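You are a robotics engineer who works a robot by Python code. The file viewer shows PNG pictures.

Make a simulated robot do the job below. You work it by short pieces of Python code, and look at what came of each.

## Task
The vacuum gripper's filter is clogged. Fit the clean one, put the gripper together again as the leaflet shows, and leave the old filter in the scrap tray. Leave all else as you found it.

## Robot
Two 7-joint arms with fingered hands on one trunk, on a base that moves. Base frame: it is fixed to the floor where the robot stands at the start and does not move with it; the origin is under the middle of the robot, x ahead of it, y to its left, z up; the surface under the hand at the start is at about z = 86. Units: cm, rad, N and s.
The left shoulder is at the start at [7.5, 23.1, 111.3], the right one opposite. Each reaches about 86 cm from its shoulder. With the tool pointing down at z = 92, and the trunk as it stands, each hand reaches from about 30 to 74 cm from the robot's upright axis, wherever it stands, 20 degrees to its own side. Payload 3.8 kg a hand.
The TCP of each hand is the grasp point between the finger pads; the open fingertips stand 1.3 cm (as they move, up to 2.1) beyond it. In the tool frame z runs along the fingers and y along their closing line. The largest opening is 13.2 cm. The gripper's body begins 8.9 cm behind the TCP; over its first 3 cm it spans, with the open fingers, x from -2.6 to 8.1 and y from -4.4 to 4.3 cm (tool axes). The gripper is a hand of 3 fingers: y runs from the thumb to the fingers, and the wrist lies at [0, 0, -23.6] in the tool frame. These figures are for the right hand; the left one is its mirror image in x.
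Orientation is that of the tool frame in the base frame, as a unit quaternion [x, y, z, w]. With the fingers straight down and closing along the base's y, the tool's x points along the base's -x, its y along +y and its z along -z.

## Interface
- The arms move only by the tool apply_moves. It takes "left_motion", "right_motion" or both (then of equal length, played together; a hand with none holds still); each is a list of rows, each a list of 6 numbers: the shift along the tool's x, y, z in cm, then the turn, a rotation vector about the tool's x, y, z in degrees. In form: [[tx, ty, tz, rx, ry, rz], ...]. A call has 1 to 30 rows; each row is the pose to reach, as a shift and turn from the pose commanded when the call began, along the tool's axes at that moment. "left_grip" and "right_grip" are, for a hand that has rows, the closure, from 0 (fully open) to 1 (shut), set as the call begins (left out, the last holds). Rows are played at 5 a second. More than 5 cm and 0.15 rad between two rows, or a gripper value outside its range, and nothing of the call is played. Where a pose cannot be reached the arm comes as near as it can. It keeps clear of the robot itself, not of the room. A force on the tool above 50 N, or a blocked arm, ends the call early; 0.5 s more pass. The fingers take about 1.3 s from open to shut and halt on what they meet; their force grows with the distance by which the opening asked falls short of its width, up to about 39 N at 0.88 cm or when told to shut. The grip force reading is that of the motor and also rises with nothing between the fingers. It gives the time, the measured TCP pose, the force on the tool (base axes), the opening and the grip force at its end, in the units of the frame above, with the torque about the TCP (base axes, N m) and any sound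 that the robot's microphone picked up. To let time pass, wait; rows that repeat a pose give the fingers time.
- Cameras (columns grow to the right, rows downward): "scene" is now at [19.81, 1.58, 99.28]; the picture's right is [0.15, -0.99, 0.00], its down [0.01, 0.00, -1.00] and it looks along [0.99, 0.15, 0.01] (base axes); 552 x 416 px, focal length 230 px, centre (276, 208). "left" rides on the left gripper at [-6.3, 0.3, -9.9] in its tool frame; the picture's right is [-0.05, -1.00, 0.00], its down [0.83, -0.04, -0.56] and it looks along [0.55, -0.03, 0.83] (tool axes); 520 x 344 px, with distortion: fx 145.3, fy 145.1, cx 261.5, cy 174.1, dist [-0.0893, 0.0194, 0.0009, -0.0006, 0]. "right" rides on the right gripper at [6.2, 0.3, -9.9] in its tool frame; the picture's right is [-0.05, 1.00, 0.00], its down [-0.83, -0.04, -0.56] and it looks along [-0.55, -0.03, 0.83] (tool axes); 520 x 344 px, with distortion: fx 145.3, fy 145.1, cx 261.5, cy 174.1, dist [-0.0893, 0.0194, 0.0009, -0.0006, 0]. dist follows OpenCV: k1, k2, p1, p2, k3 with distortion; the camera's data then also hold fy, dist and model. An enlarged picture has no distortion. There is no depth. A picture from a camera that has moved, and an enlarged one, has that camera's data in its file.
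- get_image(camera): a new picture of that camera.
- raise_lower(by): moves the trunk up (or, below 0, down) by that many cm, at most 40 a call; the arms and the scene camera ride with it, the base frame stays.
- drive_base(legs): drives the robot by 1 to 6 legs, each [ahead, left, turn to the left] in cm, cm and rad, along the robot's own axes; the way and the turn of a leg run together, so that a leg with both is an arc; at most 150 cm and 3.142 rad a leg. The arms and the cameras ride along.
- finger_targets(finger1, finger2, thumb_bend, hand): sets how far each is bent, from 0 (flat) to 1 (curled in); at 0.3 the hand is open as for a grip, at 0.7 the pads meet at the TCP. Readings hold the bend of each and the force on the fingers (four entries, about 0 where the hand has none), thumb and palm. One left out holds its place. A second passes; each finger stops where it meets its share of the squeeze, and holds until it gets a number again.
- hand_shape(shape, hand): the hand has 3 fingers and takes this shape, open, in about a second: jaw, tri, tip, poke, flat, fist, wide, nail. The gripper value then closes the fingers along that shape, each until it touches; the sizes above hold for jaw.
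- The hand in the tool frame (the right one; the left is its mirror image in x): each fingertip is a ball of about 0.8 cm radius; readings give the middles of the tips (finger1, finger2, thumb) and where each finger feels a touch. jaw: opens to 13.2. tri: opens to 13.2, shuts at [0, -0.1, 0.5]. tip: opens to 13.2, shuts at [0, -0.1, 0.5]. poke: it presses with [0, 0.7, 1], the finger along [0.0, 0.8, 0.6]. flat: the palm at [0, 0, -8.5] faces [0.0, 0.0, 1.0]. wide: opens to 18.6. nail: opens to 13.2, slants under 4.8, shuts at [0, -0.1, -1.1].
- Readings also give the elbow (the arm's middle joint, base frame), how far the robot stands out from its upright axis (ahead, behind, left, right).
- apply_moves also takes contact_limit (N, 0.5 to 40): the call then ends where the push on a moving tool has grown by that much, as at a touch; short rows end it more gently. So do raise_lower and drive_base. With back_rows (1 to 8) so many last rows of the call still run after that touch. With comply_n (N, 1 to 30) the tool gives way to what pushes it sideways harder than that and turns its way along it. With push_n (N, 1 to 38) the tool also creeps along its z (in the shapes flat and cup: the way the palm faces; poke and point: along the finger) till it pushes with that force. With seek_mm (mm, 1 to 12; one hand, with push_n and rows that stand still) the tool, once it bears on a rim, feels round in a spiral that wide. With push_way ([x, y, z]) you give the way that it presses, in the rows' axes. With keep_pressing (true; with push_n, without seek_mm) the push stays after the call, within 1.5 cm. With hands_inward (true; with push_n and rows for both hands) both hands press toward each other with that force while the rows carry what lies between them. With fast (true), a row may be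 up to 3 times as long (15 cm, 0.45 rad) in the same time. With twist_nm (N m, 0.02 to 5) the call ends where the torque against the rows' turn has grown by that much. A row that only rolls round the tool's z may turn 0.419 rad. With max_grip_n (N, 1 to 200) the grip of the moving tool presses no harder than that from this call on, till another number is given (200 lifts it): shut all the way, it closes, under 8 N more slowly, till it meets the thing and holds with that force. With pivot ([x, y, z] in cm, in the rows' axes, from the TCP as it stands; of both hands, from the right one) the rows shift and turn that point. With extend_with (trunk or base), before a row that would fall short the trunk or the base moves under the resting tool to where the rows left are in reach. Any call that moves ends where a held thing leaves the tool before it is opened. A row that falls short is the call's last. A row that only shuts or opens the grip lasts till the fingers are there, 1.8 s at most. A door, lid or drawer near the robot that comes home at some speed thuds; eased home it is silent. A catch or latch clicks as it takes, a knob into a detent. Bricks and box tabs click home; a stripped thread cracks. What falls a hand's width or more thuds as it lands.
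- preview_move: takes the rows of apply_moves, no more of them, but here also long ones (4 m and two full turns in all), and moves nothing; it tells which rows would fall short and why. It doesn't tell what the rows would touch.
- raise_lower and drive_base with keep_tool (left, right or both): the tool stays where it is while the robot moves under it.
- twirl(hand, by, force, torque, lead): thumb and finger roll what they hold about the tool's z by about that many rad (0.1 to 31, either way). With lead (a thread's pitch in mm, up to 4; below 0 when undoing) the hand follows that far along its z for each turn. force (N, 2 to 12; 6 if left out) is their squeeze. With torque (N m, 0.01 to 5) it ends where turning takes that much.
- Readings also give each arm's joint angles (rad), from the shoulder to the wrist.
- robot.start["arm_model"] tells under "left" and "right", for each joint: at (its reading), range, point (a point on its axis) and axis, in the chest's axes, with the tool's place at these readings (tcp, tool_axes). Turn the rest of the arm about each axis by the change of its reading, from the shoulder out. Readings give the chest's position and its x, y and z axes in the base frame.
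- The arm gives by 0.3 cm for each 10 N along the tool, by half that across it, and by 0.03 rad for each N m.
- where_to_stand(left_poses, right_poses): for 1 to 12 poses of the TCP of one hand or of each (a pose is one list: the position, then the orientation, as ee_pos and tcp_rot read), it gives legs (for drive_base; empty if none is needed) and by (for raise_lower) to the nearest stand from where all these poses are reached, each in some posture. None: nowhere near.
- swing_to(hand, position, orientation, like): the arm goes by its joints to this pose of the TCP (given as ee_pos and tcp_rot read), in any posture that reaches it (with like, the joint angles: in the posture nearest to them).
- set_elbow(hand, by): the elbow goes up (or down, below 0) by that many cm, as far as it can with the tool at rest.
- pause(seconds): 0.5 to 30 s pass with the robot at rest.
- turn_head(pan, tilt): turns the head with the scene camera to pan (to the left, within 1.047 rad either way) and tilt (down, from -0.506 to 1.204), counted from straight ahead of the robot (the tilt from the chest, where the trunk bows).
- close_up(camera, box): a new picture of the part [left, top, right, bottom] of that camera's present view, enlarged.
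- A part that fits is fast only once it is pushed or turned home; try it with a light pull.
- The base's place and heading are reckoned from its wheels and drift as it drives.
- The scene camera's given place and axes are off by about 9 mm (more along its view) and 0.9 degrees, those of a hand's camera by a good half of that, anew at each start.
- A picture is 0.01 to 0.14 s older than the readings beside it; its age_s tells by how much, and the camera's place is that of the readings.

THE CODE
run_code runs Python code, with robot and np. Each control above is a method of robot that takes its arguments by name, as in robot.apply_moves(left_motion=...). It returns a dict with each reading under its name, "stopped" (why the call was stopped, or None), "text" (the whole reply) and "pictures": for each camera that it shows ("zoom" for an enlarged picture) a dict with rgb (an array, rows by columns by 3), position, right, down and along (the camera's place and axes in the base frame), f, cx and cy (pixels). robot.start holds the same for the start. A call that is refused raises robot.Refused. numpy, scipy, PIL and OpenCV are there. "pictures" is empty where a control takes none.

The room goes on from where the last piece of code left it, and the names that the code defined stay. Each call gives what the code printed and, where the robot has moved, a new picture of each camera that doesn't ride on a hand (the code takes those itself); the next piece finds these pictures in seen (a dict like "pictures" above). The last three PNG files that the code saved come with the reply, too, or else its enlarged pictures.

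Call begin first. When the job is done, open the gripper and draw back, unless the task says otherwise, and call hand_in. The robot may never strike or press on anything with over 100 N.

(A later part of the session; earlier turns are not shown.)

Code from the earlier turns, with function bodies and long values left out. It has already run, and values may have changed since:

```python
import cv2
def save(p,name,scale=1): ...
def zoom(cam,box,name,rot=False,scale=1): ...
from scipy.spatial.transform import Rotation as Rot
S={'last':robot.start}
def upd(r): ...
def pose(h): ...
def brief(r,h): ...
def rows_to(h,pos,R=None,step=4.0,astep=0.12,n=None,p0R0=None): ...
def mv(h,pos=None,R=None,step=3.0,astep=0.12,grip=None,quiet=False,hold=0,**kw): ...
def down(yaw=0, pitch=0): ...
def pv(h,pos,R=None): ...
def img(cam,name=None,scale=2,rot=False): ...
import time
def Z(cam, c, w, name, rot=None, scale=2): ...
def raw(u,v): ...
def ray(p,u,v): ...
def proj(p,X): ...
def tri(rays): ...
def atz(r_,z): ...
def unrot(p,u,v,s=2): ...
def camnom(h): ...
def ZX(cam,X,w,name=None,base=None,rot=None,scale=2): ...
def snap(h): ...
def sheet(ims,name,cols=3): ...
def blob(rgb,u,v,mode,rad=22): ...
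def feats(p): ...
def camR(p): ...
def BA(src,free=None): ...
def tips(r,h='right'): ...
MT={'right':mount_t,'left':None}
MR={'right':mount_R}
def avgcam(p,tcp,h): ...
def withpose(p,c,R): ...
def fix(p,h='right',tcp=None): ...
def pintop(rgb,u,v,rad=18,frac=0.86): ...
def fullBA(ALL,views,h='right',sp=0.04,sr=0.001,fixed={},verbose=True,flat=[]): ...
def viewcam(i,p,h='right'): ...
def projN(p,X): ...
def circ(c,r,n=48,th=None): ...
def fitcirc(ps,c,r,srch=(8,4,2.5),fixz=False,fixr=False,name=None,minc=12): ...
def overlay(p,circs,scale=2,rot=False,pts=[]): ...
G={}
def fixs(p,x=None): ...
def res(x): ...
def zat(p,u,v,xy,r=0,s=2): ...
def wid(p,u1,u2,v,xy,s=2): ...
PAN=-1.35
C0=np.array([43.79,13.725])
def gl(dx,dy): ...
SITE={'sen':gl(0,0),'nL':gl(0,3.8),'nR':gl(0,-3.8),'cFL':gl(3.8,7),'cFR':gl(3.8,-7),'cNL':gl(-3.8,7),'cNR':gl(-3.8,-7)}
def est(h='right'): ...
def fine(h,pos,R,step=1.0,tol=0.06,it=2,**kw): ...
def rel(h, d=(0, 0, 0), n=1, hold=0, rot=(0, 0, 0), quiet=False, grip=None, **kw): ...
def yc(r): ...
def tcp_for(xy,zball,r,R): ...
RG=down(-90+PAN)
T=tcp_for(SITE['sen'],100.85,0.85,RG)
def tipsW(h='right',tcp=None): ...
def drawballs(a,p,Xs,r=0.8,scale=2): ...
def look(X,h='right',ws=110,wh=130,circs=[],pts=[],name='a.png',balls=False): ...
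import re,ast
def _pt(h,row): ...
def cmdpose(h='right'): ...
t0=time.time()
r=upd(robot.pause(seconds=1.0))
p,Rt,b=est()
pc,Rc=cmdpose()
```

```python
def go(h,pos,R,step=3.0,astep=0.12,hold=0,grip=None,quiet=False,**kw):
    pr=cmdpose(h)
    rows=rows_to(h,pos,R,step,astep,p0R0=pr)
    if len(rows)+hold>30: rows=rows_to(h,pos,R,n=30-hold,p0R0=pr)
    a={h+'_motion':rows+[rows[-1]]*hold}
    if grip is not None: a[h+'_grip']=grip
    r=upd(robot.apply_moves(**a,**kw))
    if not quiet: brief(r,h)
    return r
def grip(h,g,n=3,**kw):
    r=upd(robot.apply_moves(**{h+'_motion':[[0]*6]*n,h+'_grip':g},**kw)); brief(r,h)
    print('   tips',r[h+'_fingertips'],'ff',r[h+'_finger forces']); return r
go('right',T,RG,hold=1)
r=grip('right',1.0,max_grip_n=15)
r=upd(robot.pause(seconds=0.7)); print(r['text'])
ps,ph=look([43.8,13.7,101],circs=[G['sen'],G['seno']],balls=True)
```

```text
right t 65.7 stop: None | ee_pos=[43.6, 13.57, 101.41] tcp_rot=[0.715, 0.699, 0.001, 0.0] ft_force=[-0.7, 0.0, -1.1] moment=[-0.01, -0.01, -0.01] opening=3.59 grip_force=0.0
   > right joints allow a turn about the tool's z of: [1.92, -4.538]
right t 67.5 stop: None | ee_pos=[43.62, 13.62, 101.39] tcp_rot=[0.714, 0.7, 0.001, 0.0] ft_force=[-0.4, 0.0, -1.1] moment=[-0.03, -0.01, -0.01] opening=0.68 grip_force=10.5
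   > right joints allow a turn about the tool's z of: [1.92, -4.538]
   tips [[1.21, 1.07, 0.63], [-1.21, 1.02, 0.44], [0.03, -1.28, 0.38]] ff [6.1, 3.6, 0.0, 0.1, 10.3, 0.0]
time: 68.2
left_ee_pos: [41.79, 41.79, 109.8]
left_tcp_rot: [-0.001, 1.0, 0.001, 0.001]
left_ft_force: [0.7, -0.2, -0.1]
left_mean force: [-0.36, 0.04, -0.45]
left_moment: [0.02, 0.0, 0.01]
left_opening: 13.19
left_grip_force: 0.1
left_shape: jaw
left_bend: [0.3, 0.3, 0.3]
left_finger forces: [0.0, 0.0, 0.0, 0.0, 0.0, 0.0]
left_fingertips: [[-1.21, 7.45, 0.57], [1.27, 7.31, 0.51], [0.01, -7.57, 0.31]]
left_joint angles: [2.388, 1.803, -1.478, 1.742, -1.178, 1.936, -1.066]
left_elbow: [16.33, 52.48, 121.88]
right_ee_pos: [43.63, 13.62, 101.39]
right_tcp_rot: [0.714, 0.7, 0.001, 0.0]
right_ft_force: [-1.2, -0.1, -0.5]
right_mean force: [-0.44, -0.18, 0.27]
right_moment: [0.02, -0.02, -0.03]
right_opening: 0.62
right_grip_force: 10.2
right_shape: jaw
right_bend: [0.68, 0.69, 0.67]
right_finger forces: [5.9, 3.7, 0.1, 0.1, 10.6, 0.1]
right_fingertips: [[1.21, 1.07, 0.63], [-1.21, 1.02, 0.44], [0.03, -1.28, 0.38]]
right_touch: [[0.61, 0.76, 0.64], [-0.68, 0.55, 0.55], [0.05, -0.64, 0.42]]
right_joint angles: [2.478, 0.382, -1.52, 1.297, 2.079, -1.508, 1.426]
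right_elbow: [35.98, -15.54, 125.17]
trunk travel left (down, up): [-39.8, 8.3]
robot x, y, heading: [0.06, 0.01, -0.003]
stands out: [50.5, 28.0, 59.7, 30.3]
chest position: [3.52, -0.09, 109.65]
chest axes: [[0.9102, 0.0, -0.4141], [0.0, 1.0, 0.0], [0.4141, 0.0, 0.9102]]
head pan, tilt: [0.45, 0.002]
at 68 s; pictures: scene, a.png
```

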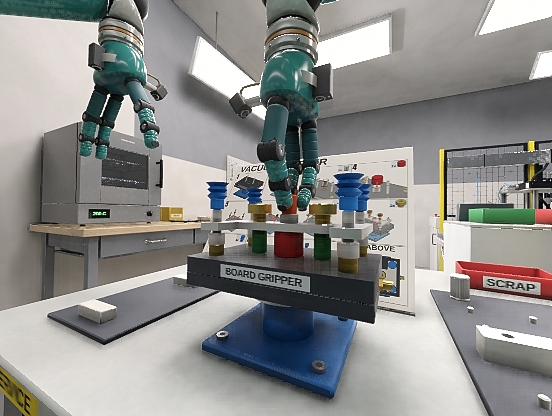

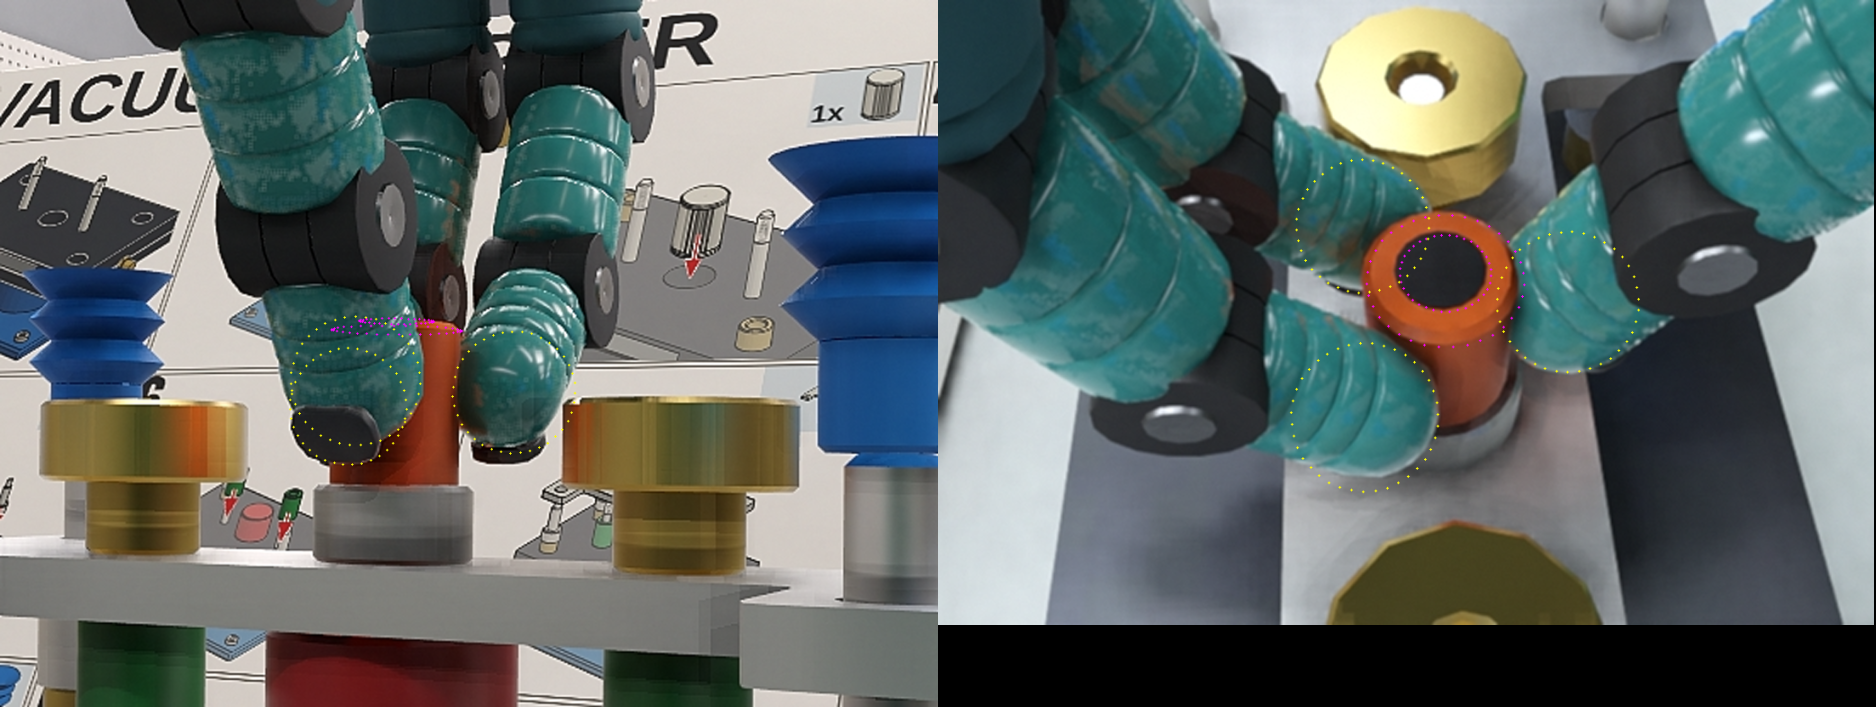

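```python
def F_(r,h='right'): return np.array(r.get(h+'_mean force',r[h+'_ft_force']))
def stepz(h,dz,n,lim=20,hold=1,show=True):
    out=[]
    for i in range(n):
        r=upd(robot.apply_moves(**{h+'_motion':[[0,0,-dz,0,0,0]]*(1+hold)}))
        f=F_(r,h); out.append(f)
        if show: print(i,r[h+'_ee_pos'],f,r[h+'_moment'],'op',r[h+'_opening'],'gf',r[h+'_grip_force'],r['stopped'],[l for l in r['text'].split('\n') if 'sound' in l or 'heard' in l or 'click' in l])
        if r['stopped'] or abs(f[2])>lim: break
    return out
SEAT={}
SEAT['sen']=dict(cmd=cmdpose(),est=est()[:2])
stepz('right',0.15,6,lim=15)
ps,ph=look([43.8,13.7,101],circs=[G['sen'],G['seno']])
```

```text
0 [43.63, 13.62, 101.42] [ 0.   0.9 -1.4] [0.01, 0.01, 0.0] op 0.6 gf 10.5 None []
1 [43.63, 13.62, 101.66] [ 0.5 -0.6  0.4] [0.03, 0.04, 0.0] op 0.58 gf 10.4 None ['heard: pop']
2 [43.63, 13.5, 101.85] [ 0.2  0.3 -0.6] [0.0, -0.04, -0.01] op 0.56 gf 10.4 None []
3 [43.53, 13.66, 101.79] [ 1.1 -0.3 -0.3] [-0.02, -0.01, 0.01] op 0.56 gf 10.0 None []
4 [43.58, 13.67, 102.09] [ 0.8 -0.3 -0.8] [-0.01, -0.01, 0.0] op 0.56 gf 10.4 None []
5 [43.52, 13.67, 102.25] [ 0.1 -0.4  0.1] [0.03, -0.01, -0.03] op 0.56 gf 10.8 None []
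at 71 s; pictures: scene, a.png
```

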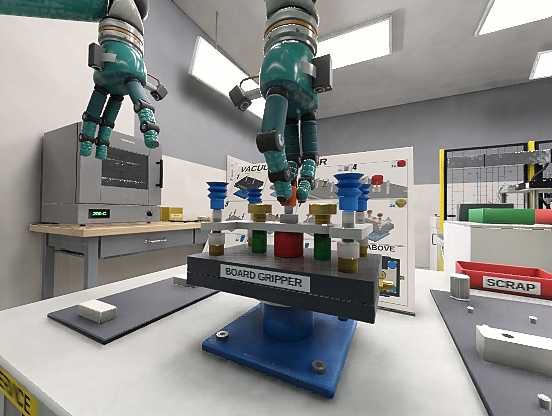

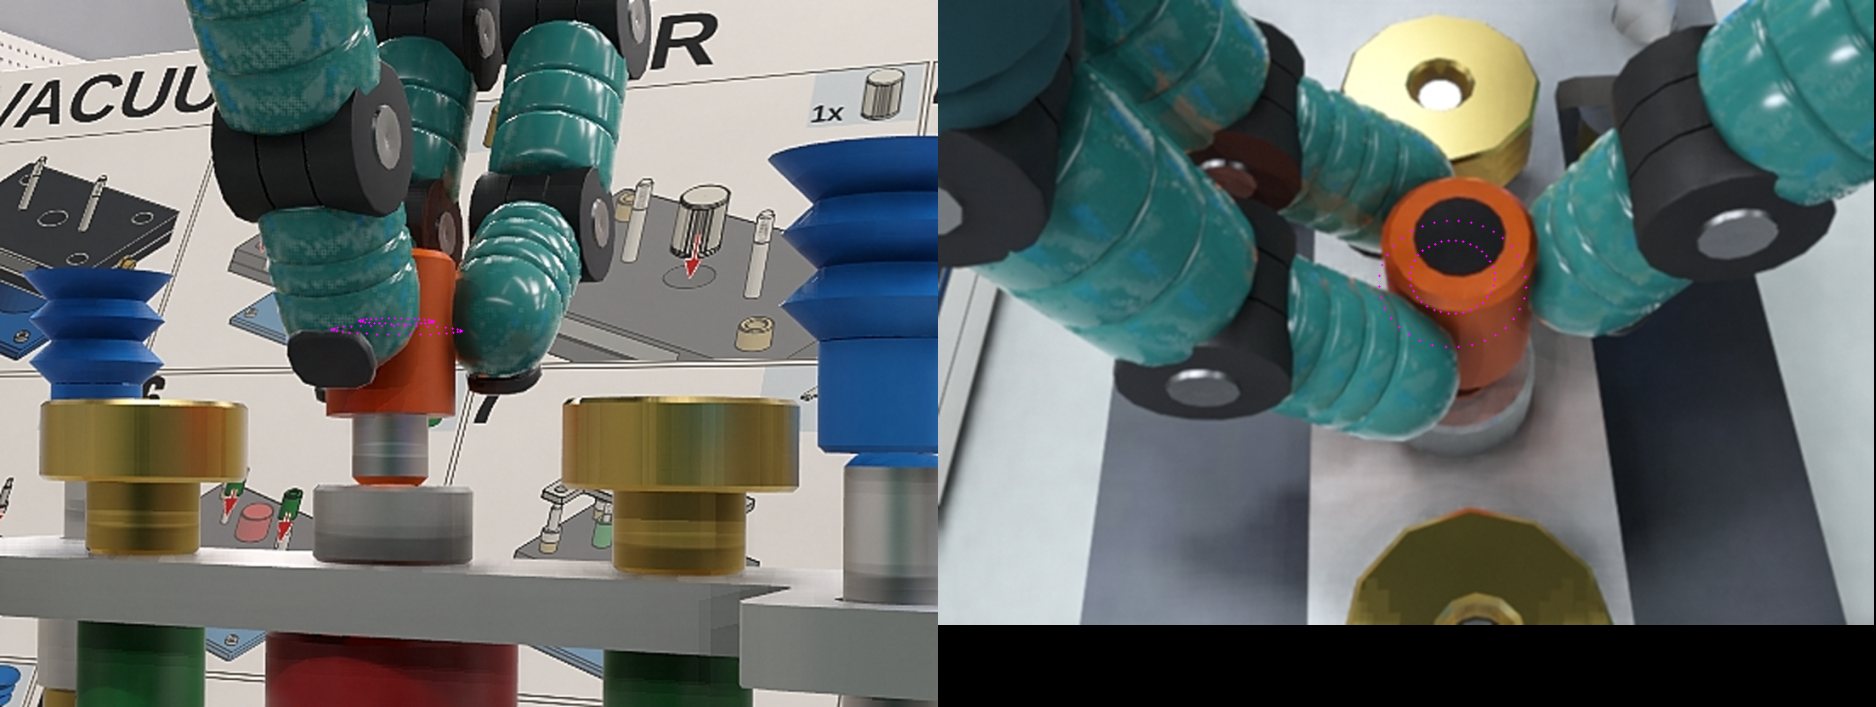

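```python
def heard(r): return [l for l in r['text'].split('\n') if l.startswith('heard')]
def meas(h,X,r,w=87,fixz=True,fixr=True,srch=(14,8,4,2.5),tcp=None,base=None):
    p=fix(ZX(h,X,w,base=base),h,pose(h)); x,m,n=fitcirc([p],X,r,srch=srch,fixz=fixz,fixr=fixr); return x,m,n,p
go('right',[43.6,13.7,108],RG,step=1.5)
go('right',[48,-10,108],RG)
p0,R0=SEAT['sen']['est']; offT=R0.inv().apply(np.r_[SITE['sen'],101.786]-p0); print('sensor top in tool',offT)
Tring=np.r_[G['ring'][:2],87.88+2.19]-RG.apply(offT); print(Tring)
pv('right',Tring,RG)
upd(robot.turn_head(pan=-0.45,tilt=0.2))
```

```text
right t 72.6 stop: None | ee_pos=[43.61, 13.63, 108.22] tcp_rot=[0.714, 0.7, 0.001, 0.0] ft_force=[0.0, 0.0, -0.1] moment=[-0.02, 0.03, 0.01] opening=0.55 grip_force=10.8
   > right joints allow a turn about the tool's z of: [1.92, -4.363]
right t 74.9 stop: None | ee_pos=[47.62, -10.05, 108.0] tcp_rot=[0.714, 0.7, 0.002, 0.0] ft_force=[0.1, 0.2, -0.2] moment=[0.01, 0.04, -0.01] opening=0.48 grip_force=10.3
   > right joints allow a turn about the tool's z of: [1.92, -4.189]
sensor top in tool [ 0.098  0.126 -0.457]
[ 64.384 -24.557  89.613]
every row is in reach
right fingertips at the last pose, as now bent (base frame): [[65.8, -23.4, 89.0], [65.6, -25.8, 89.1], [63.4, -24.6, 89.2]]
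at 76 s; pictures: scene
```

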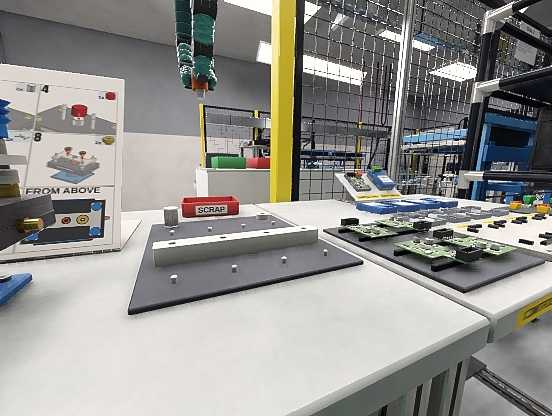

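```python
go('right',Tring+[0,0,5],RG)
go('right',Tring+[0,0,1.7],RG,step=1,hold=1)
p,Rt,b=est(); print(p-Tring)
top=p+Rt.apply(offT)
xs,m,n,ph=meas('right',top,0.485,fixz=True); print('sensor top',xs,m,n,'pred',top)
xr,m,n,ph2=meas('right',G['ringo'][:3],1.40,srch=(8,4,2.5)); print('ring',xr,m,n)
ps,ph=look(np.r_[G['ring'][:2],89.5],ws=92,circs=[G['ring'],xr,xs])
```

```text
right t 78.7 stop: None | ee_pos=[64.09, -24.2, 94.66] tcp_rot=[0.715, 0.7, 0.001, -0.002] ft_force=[0.9, -0.7, -0.6] moment=[-0.02, 0.01, 0.0] opening=0.5 grip_force=10.3
   > right joints allow a turn about the tool's z of: [2.443, -3.491]
right t 80.0 stop: None | ee_pos=[64.41, -24.42, 91.44] tcp_rot=[0.715, 0.7, 0.001, 0.0] ft_force=[0.1, 0.9, -0.1] moment=[0.0, -0.01, 0.02] opening=0.5 grip_force=10.7
   > right joints allow a turn about the tool's z of: [2.443, -3.491]
[0.058 0.208 1.84 ]
sensor top [ 64.666 -24.265  91.91    0.485] 0.5261637605251268 39 pred [ 64.569 -24.254  91.91 ]
ring [ 64.602 -24.39   87.884   1.4  ] 0.2591471705655008 29
at 80 s; pictures: scene, a.png
```

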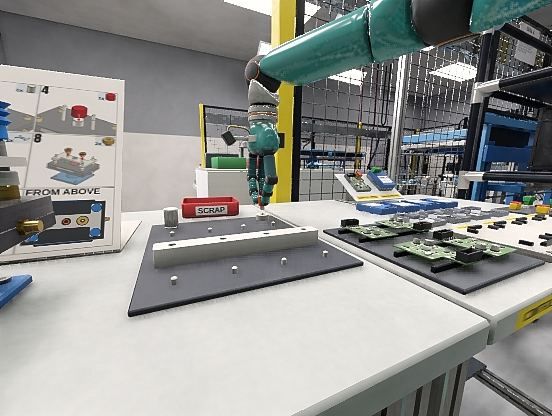

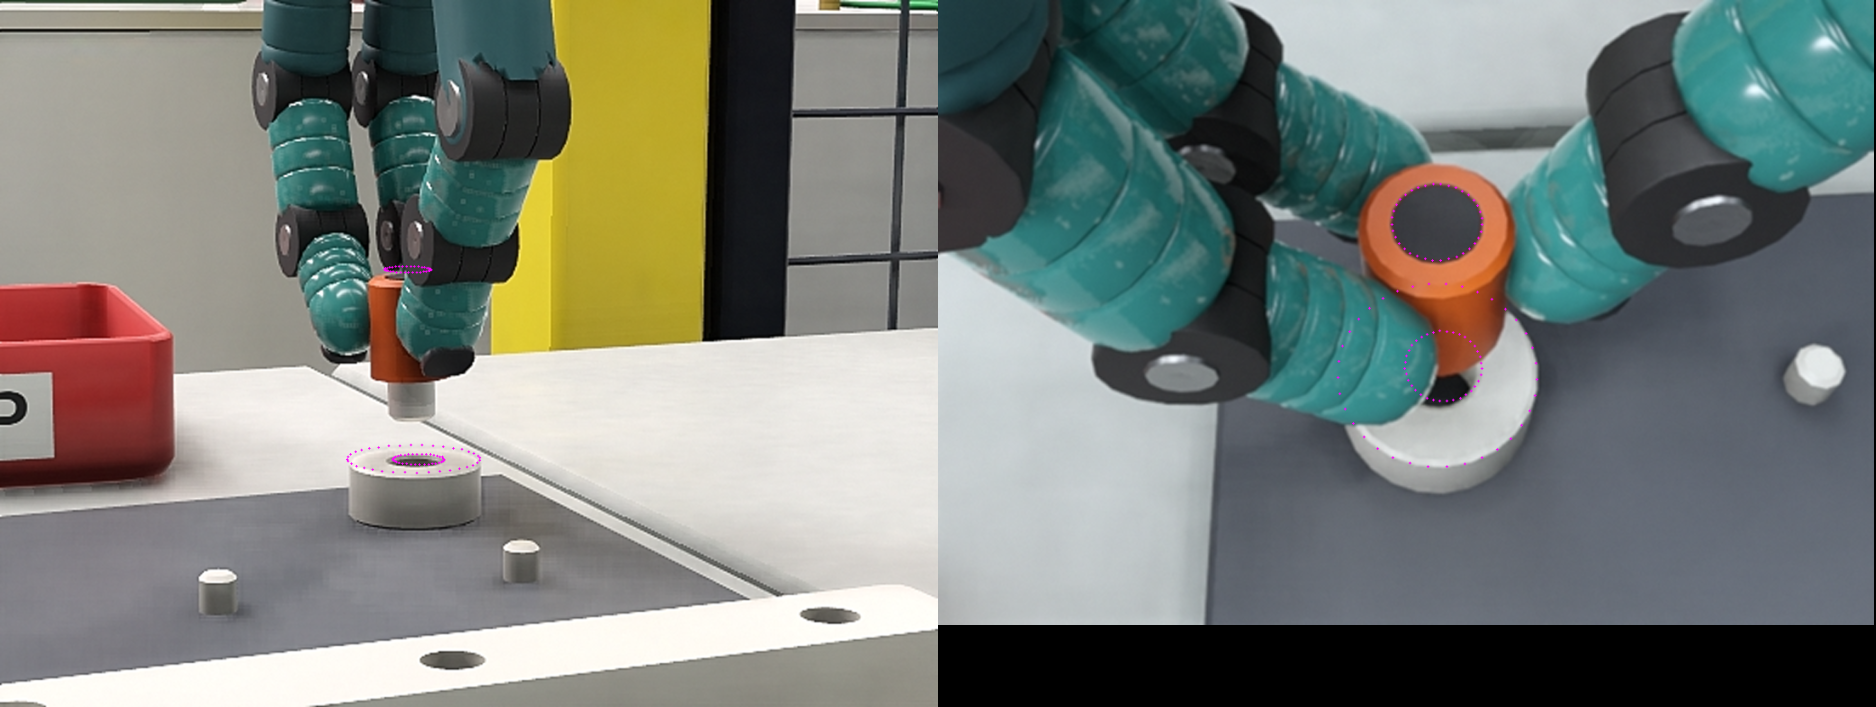

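```python
rel('right',(-0.05,-0.09,-0.6),n=2,hold=2)
r=rel('right',(0,0,-1.35),n=9,contact_limit=3)
r=upd(robot.pause(seconds=0.6)); print(F_(r),est()[0]-Tring)
ps,ph=look(np.r_[G['ring'][:2],89.0],ws=92,circs=[G['ring']])
```

```text
right t 80.9 stop: None | ee_pos=[64.35, -24.57, 90.64] tcp_rot=[0.715, 0.699, 0.001, 0.001] ft_force=[0.0, 0.6, -0.2] moment=[-0.01, 0.01, -0.05] opening=0.5 grip_force=10.5
   > right joints allow a turn about the tool's z of: [2.443, -3.491]
right t 82.9 stop: None | ee_pos=[64.41, -24.7, 89.65] tcp_rot=[0.715, 0.699, 0.001, 0.001] ft_force=[-0.7, 0.4, 1.3] moment=[-0.02, 0.0, -0.01] opening=0.48 grip_force=10.5
   > right joints allow a turn about the tool's z of: [2.443, -3.491]
[-0.15 -0.11  2.47] [-0.017 -0.136 -0.053]
at 84 s; pictures: scene, a.png
```

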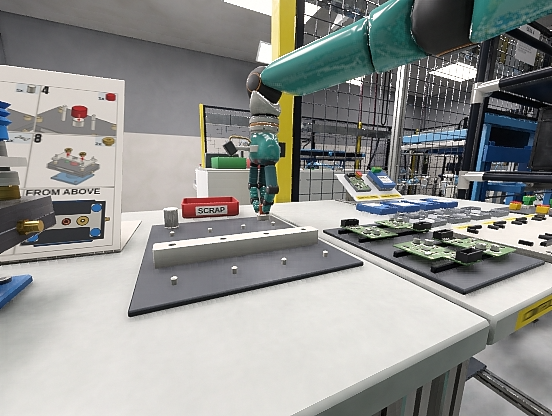

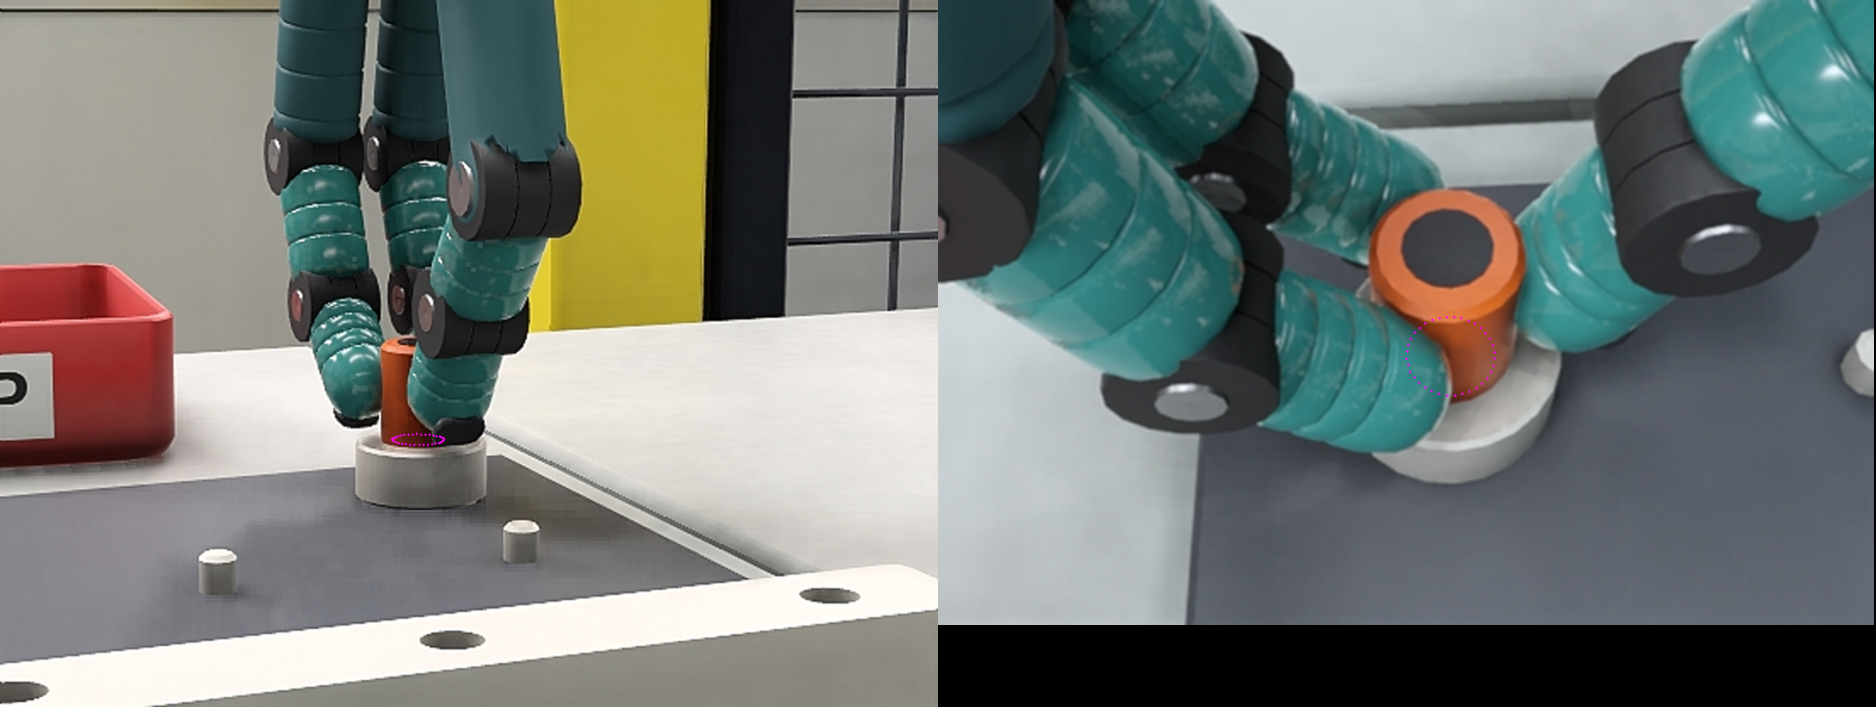

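```python
PARK={}
PARK['sen']=dict(cmd=cmdpose(),est=est()[:2])
rel('right',(0,0,0.05))
r=grip('right',0.74)
rel('right',(0,0,4),n=4,hold=1)
xs,m,n,ph=meas('right',np.r_[G['ring'][:2],90.07],0.485,fixz=True); print('sensor top',xs,m,n)
ps,ph=look(np.r_[G['ring'][:2],89.0],ws=92,circs=[G['ring'],xs],name='b.png')
RC=down(0)
go('right',[55,-15,108],down(-60))
upd(robot.turn_head(pan=0.45,tilt=0.0))
go('right',[42,2,108],RC,grip=0.68)
T=tcp_for(SITE['cNR'],101.85,1.05,RC); print(T)
go('right',T+[0,0,4],RC,hold=2)
ps,ph=look(np.r_[SITE['cNR'],102.5],ws=140,wh=160,circs=[G['cNR'],G['nRo']],balls=True)
```

```text
right t 84.2 stop: None | ee_pos=[64.39, -24.69, 89.63] tcp_rot=[0.715, 0.699, 0.001, 0.0] ft_force=[0.2, 0.5, 0.6] moment=[0.02, 0.03, 0.02] opening=0.56 grip_force=10.0
   > right joints allow a turn about the tool's z of: [2.443, -3.491]
right t 85.8 stop: None | ee_pos=[64.4, -24.69, 89.62] tcp_rot=[0.715, 0.699, 0.001, 0.0] ft_force=[0.5, -0.1, -0.8] moment=[-0.01, -0.01, 0.0] opening=3.47 grip_force=0.1
   > right joints allow a turn about the tool's z of: [2.443, -3.491]
   tips [[1.18, 2.47, 0.5], [-1.21, 2.54, 0.45], [-0.01, -2.67, 0.41]] ff [0.1, 0.0, 0.0, 0.0, 0.1, 0.0]
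right t 87.2 stop: None | ee_pos=[64.27, -24.45, 93.34] tcp_rot=[0.715, 0.699, 0.001, 0.001] ft_force=[0.7, -0.3, 0.4] moment=[0.0, -0.01, -0.01] opening=3.47 grip_force=0.0
   > right joints allow a turn about the tool's z of: [2.443, -3.491]
sensor top [ 64.549 -24.5    90.07    0.485] 0.2594545441710969 48
right t 89.0 stop: None | ee_pos=[55.2, -14.98, 108.01] tcp_rot=[0.501, 0.866, -0.001, 0.001] ft_force=[-0.5, 0.0, -0.6] moment=[0.01, -0.01, 0.0] opening=3.48 grip_force=0.1
   > right joints allow a turn about the tool's z of: [2.793, -3.316]
right t 92.8 stop: None | ee_pos=[41.92, 1.92, 107.86] tcp_rot=[-0.001, 1.0, 0.0, 0.001] ft_force=[0.2, -0.1, 0.7] moment=[0.0, 0.01, 0.0] opening=4.19 grip_force=0.1
   > right joints allow a turn about the tool's z of: [3.491, -2.967]
[ 39.826   6.652 102.32 ]
right t 93.7 stop: None | ee_pos=[39.64, 6.33, 106.38] tcp_rot=[0.001, 1.0, 0.001, 0.001] ft_force=[0.3, 0.6, -0.5] moment=[0.03, -0.02, -0.03] opening=4.19 grip_force=0.1
   > right joints allow a turn about the tool's z of: [3.316, -2.967]
at 94 s; pictures: scene, b.png, a.png
```

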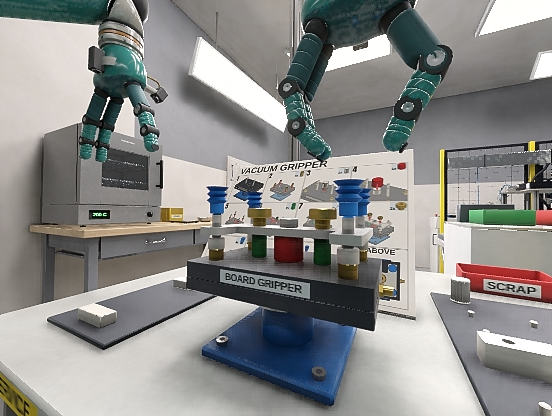

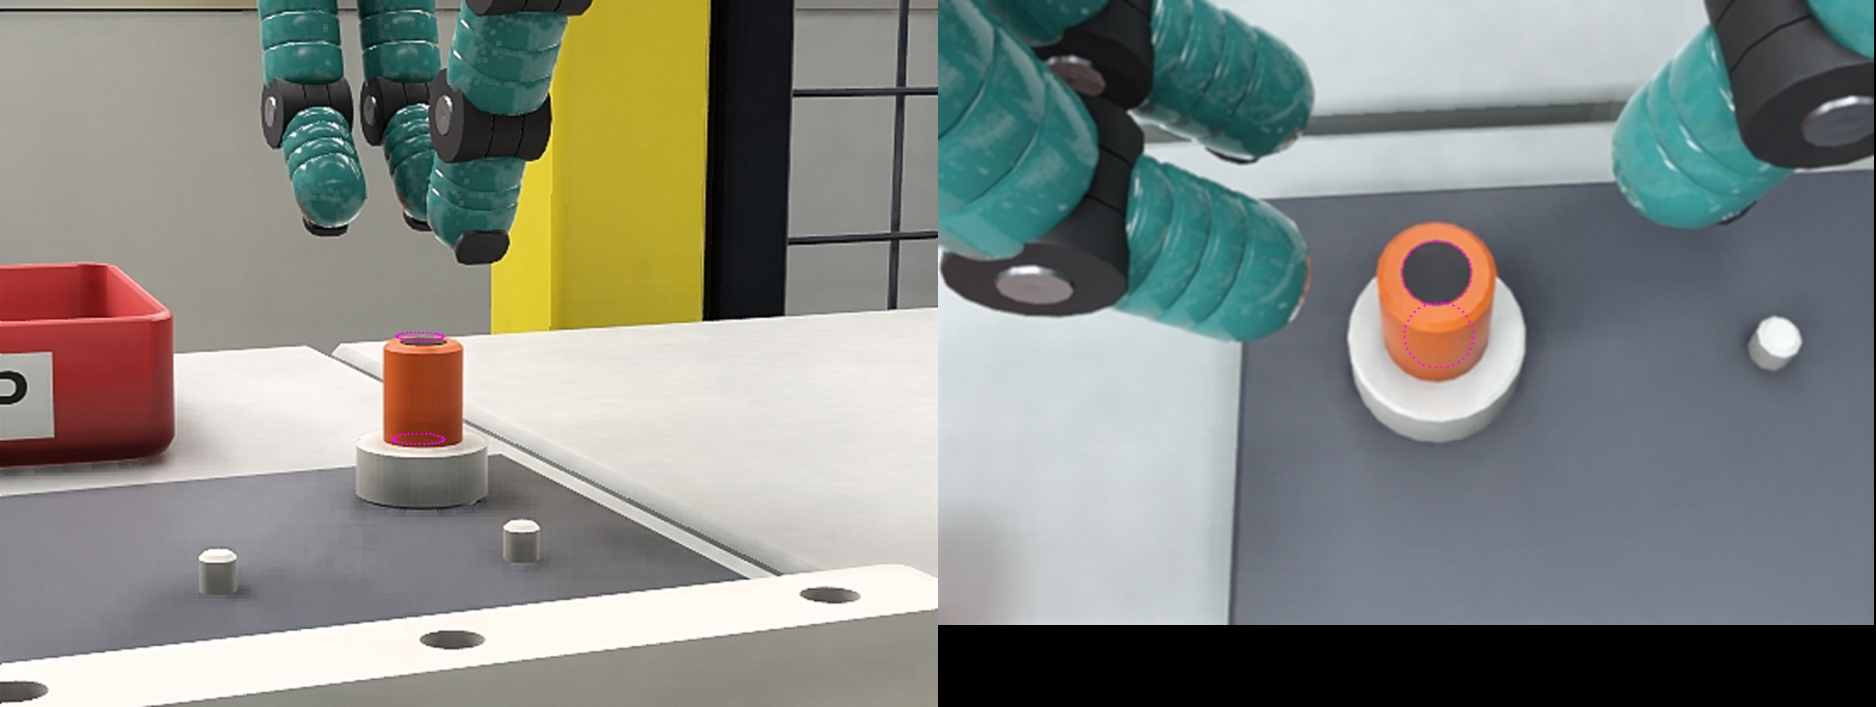

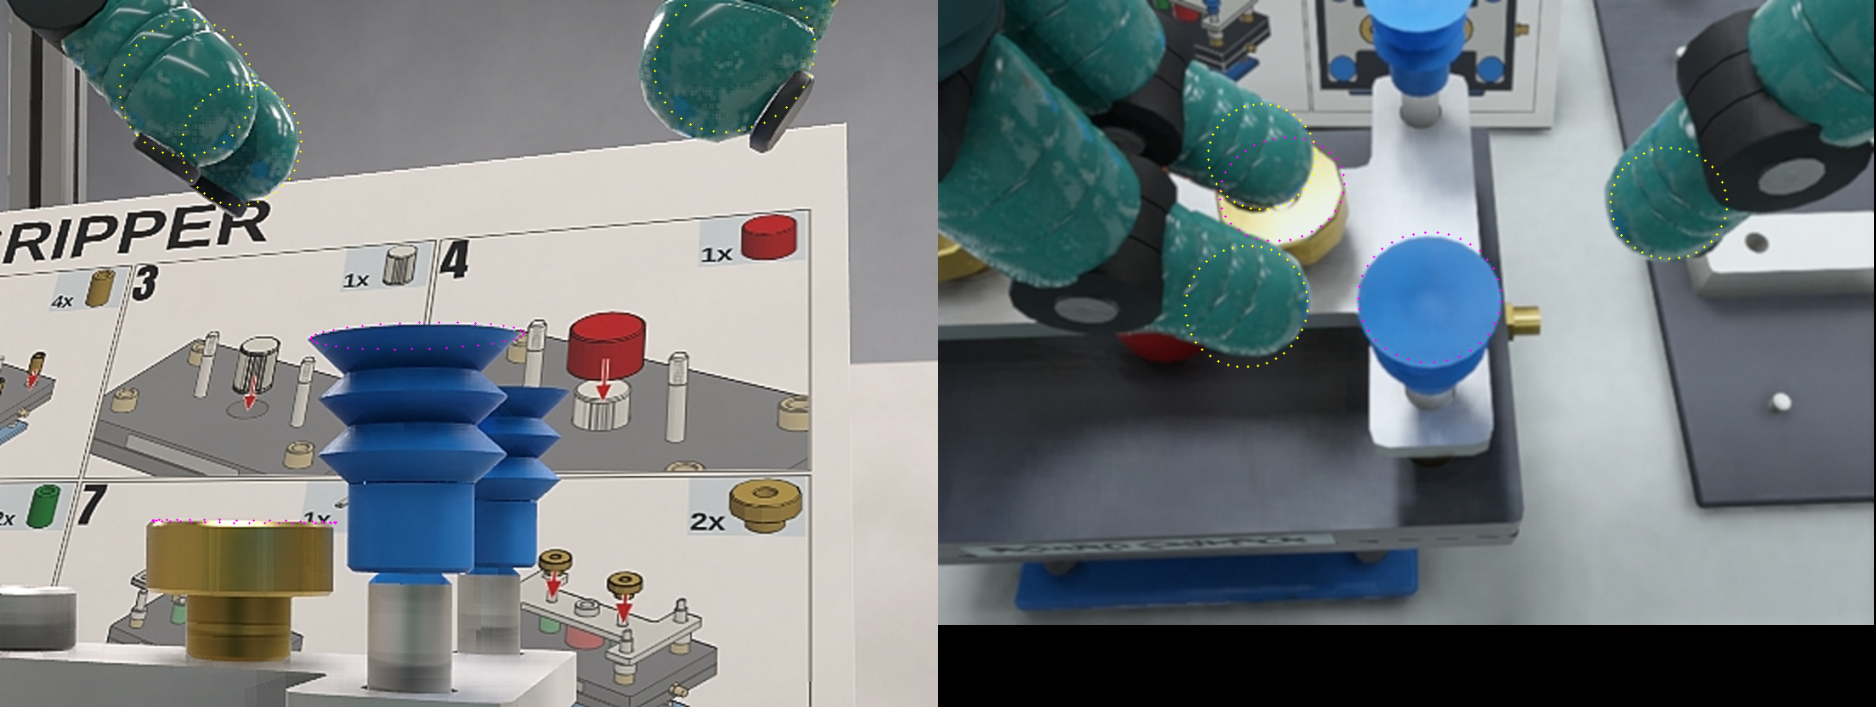

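```python
def settle(h,T,R,tol=0.08,n=3,pz=0.8):
    # wait, then take out what position error stays
    for i in range(n):
        upd(robot.pause(seconds=pz)); p,Rt,b=est(h); e=np.array(T)-p
        print('  err',-e,'rot',np.degrees((Rt*R.inv()).as_rotvec()))
        if np.linalg.norm(e)<tol or i==n-1: break
        if i>0 or np.linalg.norm(e)<0.2: rel(h,e*0.8,hold=1,quiet=True,contact_limit=5)
    return p,Rt
print(cmdpose()[0]-T)
for i in range(3):
    upd(robot.pause(seconds=0.7)); print(est()[0]-T)
go('right',T,RC,step=0.6,hold=3,contact_limit=4)
for i in range(2):
    upd(robot.pause(seconds=0.7)); print(est()[0]-T)
x,m,n,ph=meas('right',G['cNR'][:3],1.245,w=100,fixz=False); print(x,m,n,x[:3]-G['cNR'][:3])
ps,ph=look(np.r_[SITE['cNR'],101.7],ws=140,wh=160,circs=[G['cNR'],G['nRo']],balls=True)
```

```text
[-0.019 -0.042  4.033]
[-0.175 -0.256  4.016]
[-0.174 -0.256  4.026]
[-0.174 -0.256  4.026]
right t 98.2 stop: None | ee_pos=[39.96, 6.64, 102.31] tcp_rot=[0.001, 1.0, 0.001, 0.0] ft_force=[-0.2, 0.0, 0.5] moment=[0.03, 0.0, 0.0] opening=4.19 grip_force=0.0
   > right joints allow a turn about the tool's z of: [3.316, -2.967]
[ 0.185  0.016 -0.011]
[ 0.186  0.016 -0.011]
[ 39.851   6.776 103.02    1.245] 0.24655278149137447 48 [ 0.031 -0.037  0.028]
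at 100 s; pictures: scene, a.png
```

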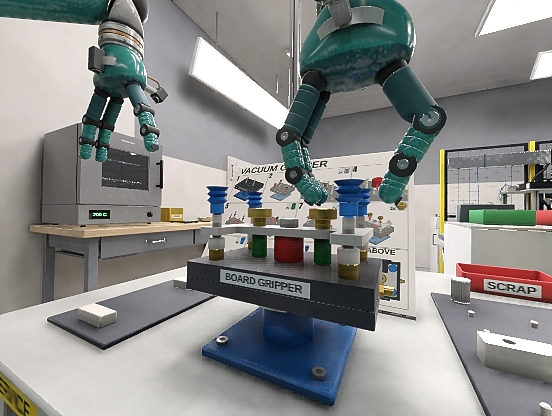

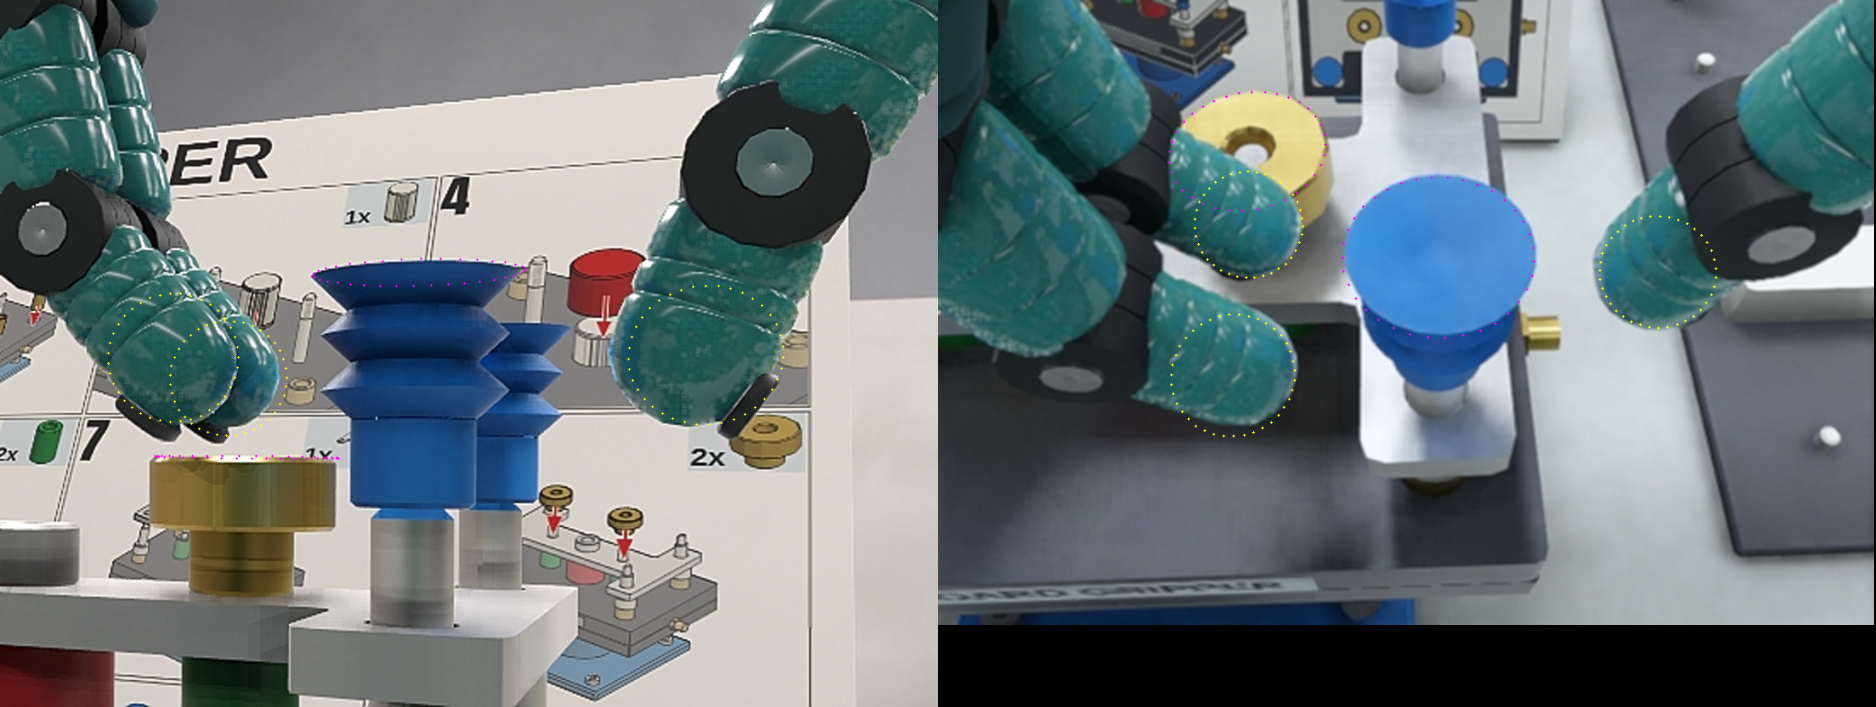

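```python
def nudge(h,T,tol=0.07,n=4,gain=0.9,axes=(1,1,1),vis=None,lim=6):
    for i in range(n+1):
        p,Rt,b=est(h)
        if vis is not None: p=p-vis()
        e=(np.array(T)-p)*np.array(axes)
        if np.abs(e).max()<tol or i==n: break
        r=rel(h,e*gain,hold=2,quiet=True,contact_limit=lim)
        if r['stopped']: print('STOP',r['stopped']); break
    print('  nudged',i,'err',p-np.array(T),'tilt deg',np.degrees(Rt.apply([0,0,1])[:2])); return p,Rt
def viscup(k):
    def f():
        x,m,n,ph=meas('right',G[k][:3],1.245,w=100,fixz=False,srch=(20,10,5,2.5)); 
        if m>0.6: print('poor fit',m)
        return x[:3]-G[k][:3]
    return f
nudge('right',T,vis=viscup('cNR'))
r=grip('right',1.0,max_grip_n=15)
r=upd(robot.pause(seconds=0.7)); print(F_(r),r['right_touch'])
ps,ph=look(np.r_[SITE['cNR'],101.2],ws=120,wh=130,circs=[G['cNR']],balls=False)
```

```text
nudged 2 err [-0.069 -0.056  0.023] tilt deg [0.037 0.118]
right t 103.0 stop: None | ee_pos=[39.75, 6.62, 102.52] tcp_rot=[0.001, 1.0, 0.001, 0.0] ft_force=[0.1, 0.4, 0.3] moment=[0.0, 0.01, 0.01] opening=1.6 grip_force=10.5
   > right joints allow a turn about the tool's z of: [3.316, -3.142]
   tips [[1.22, 1.5, 0.47], [-1.18, 1.58, 0.5], [0.01, -1.57, 0.35]] ff [5.0, 4.6, 0.1, 0.0, 9.4, 0.0]
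[ 0.04 -0.24 -0.16] [[0.7, 1.03, 0.51], [-0.68, 1.23, 0.45], [-0.13, -0.82, 0.29]]
at 104 s; pictures: scene, a.png
```

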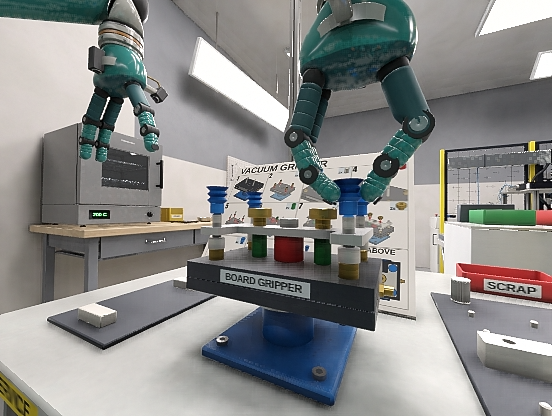

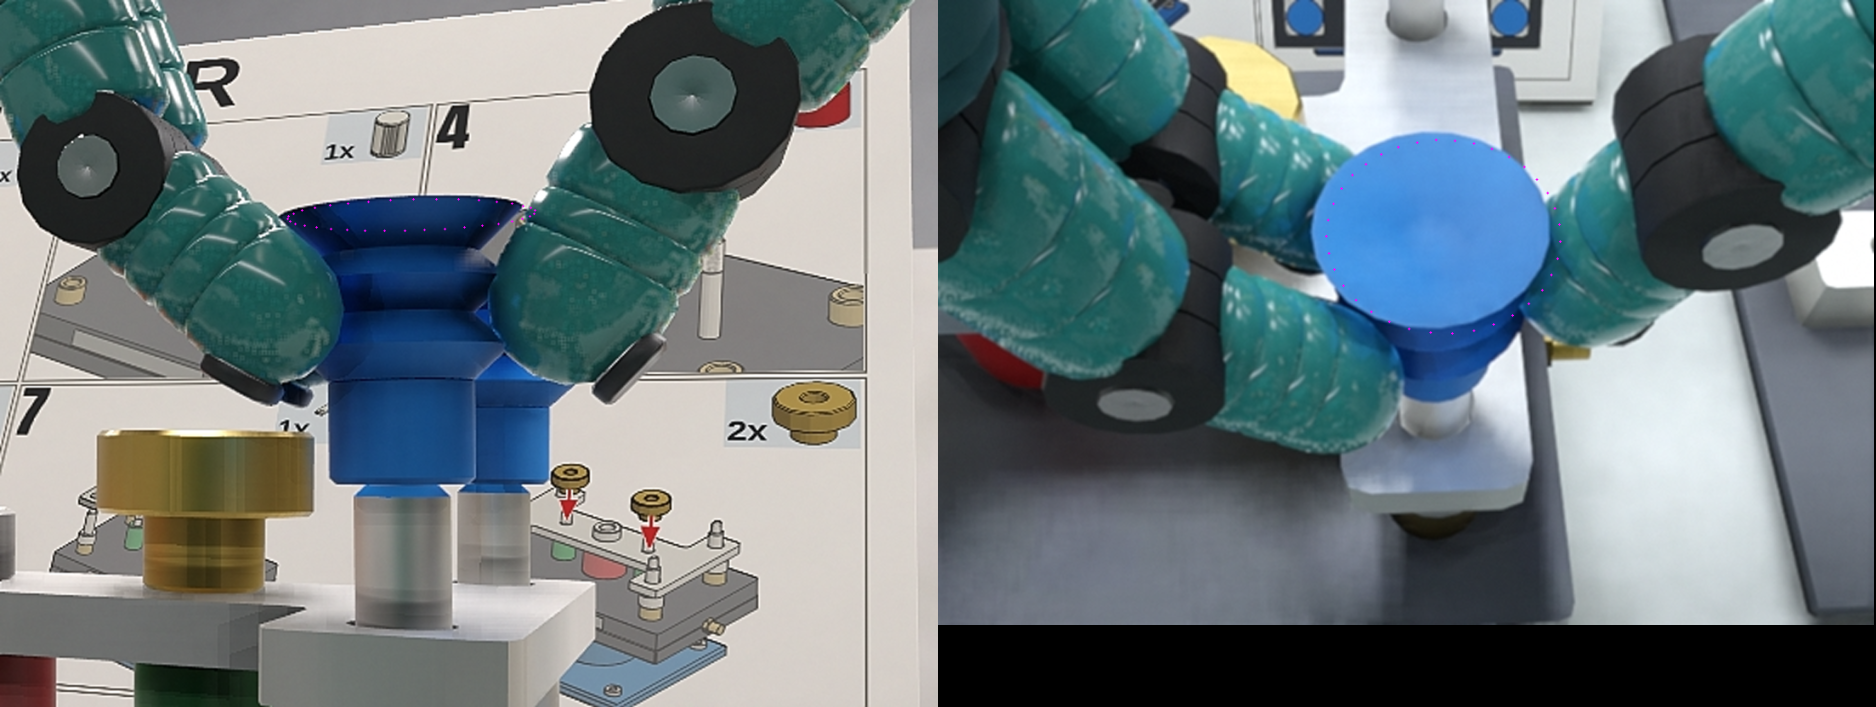

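```python
SEAT['cNR']=dict(cmd=cmdpose(),est=est()[:2])
stepz('right',0.12,6,lim=14)
ps,ph=look(np.r_[SITE['cNR'],101.2],ws=120,wh=130,circs=[G['cNR']],balls=False)
```

```text
0 [39.74, 6.62, 102.57] [-0.2 -0.4 -0.1] [-0.02, -0.03, -0.01] op 1.6 gf 10.7 None []
1 [39.74, 6.7, 102.63] [ 0.  -0.1 -0.4] [-0.03, 0.0, 0.0] op 1.6 gf 10.6 None []
2 [39.71, 6.75, 102.74] [ 0.  -0.9 -1. ] [-0.03, 0.0, -0.03] op 1.6 gf 10.3 None []
3 [39.73, 6.73, 102.79] [-0.4  0.3 -4.4] [-0.01, -0.01, -0.02] op 1.51 gf 15.7 None []
4 [39.8, 6.56, 102.7] [-0.7 -0.7 -4.6] [-0.04, 0.01, -0.03] op 1.47 gf 14.8 None []
5 [39.83, 6.62, 103.09] [0.3 0.7 0.1] [-0.01, -0.01, 0.01] op 1.46 gf 15.0 None ['heard: pop']
at 107 s; pictures: scene, a.png
```

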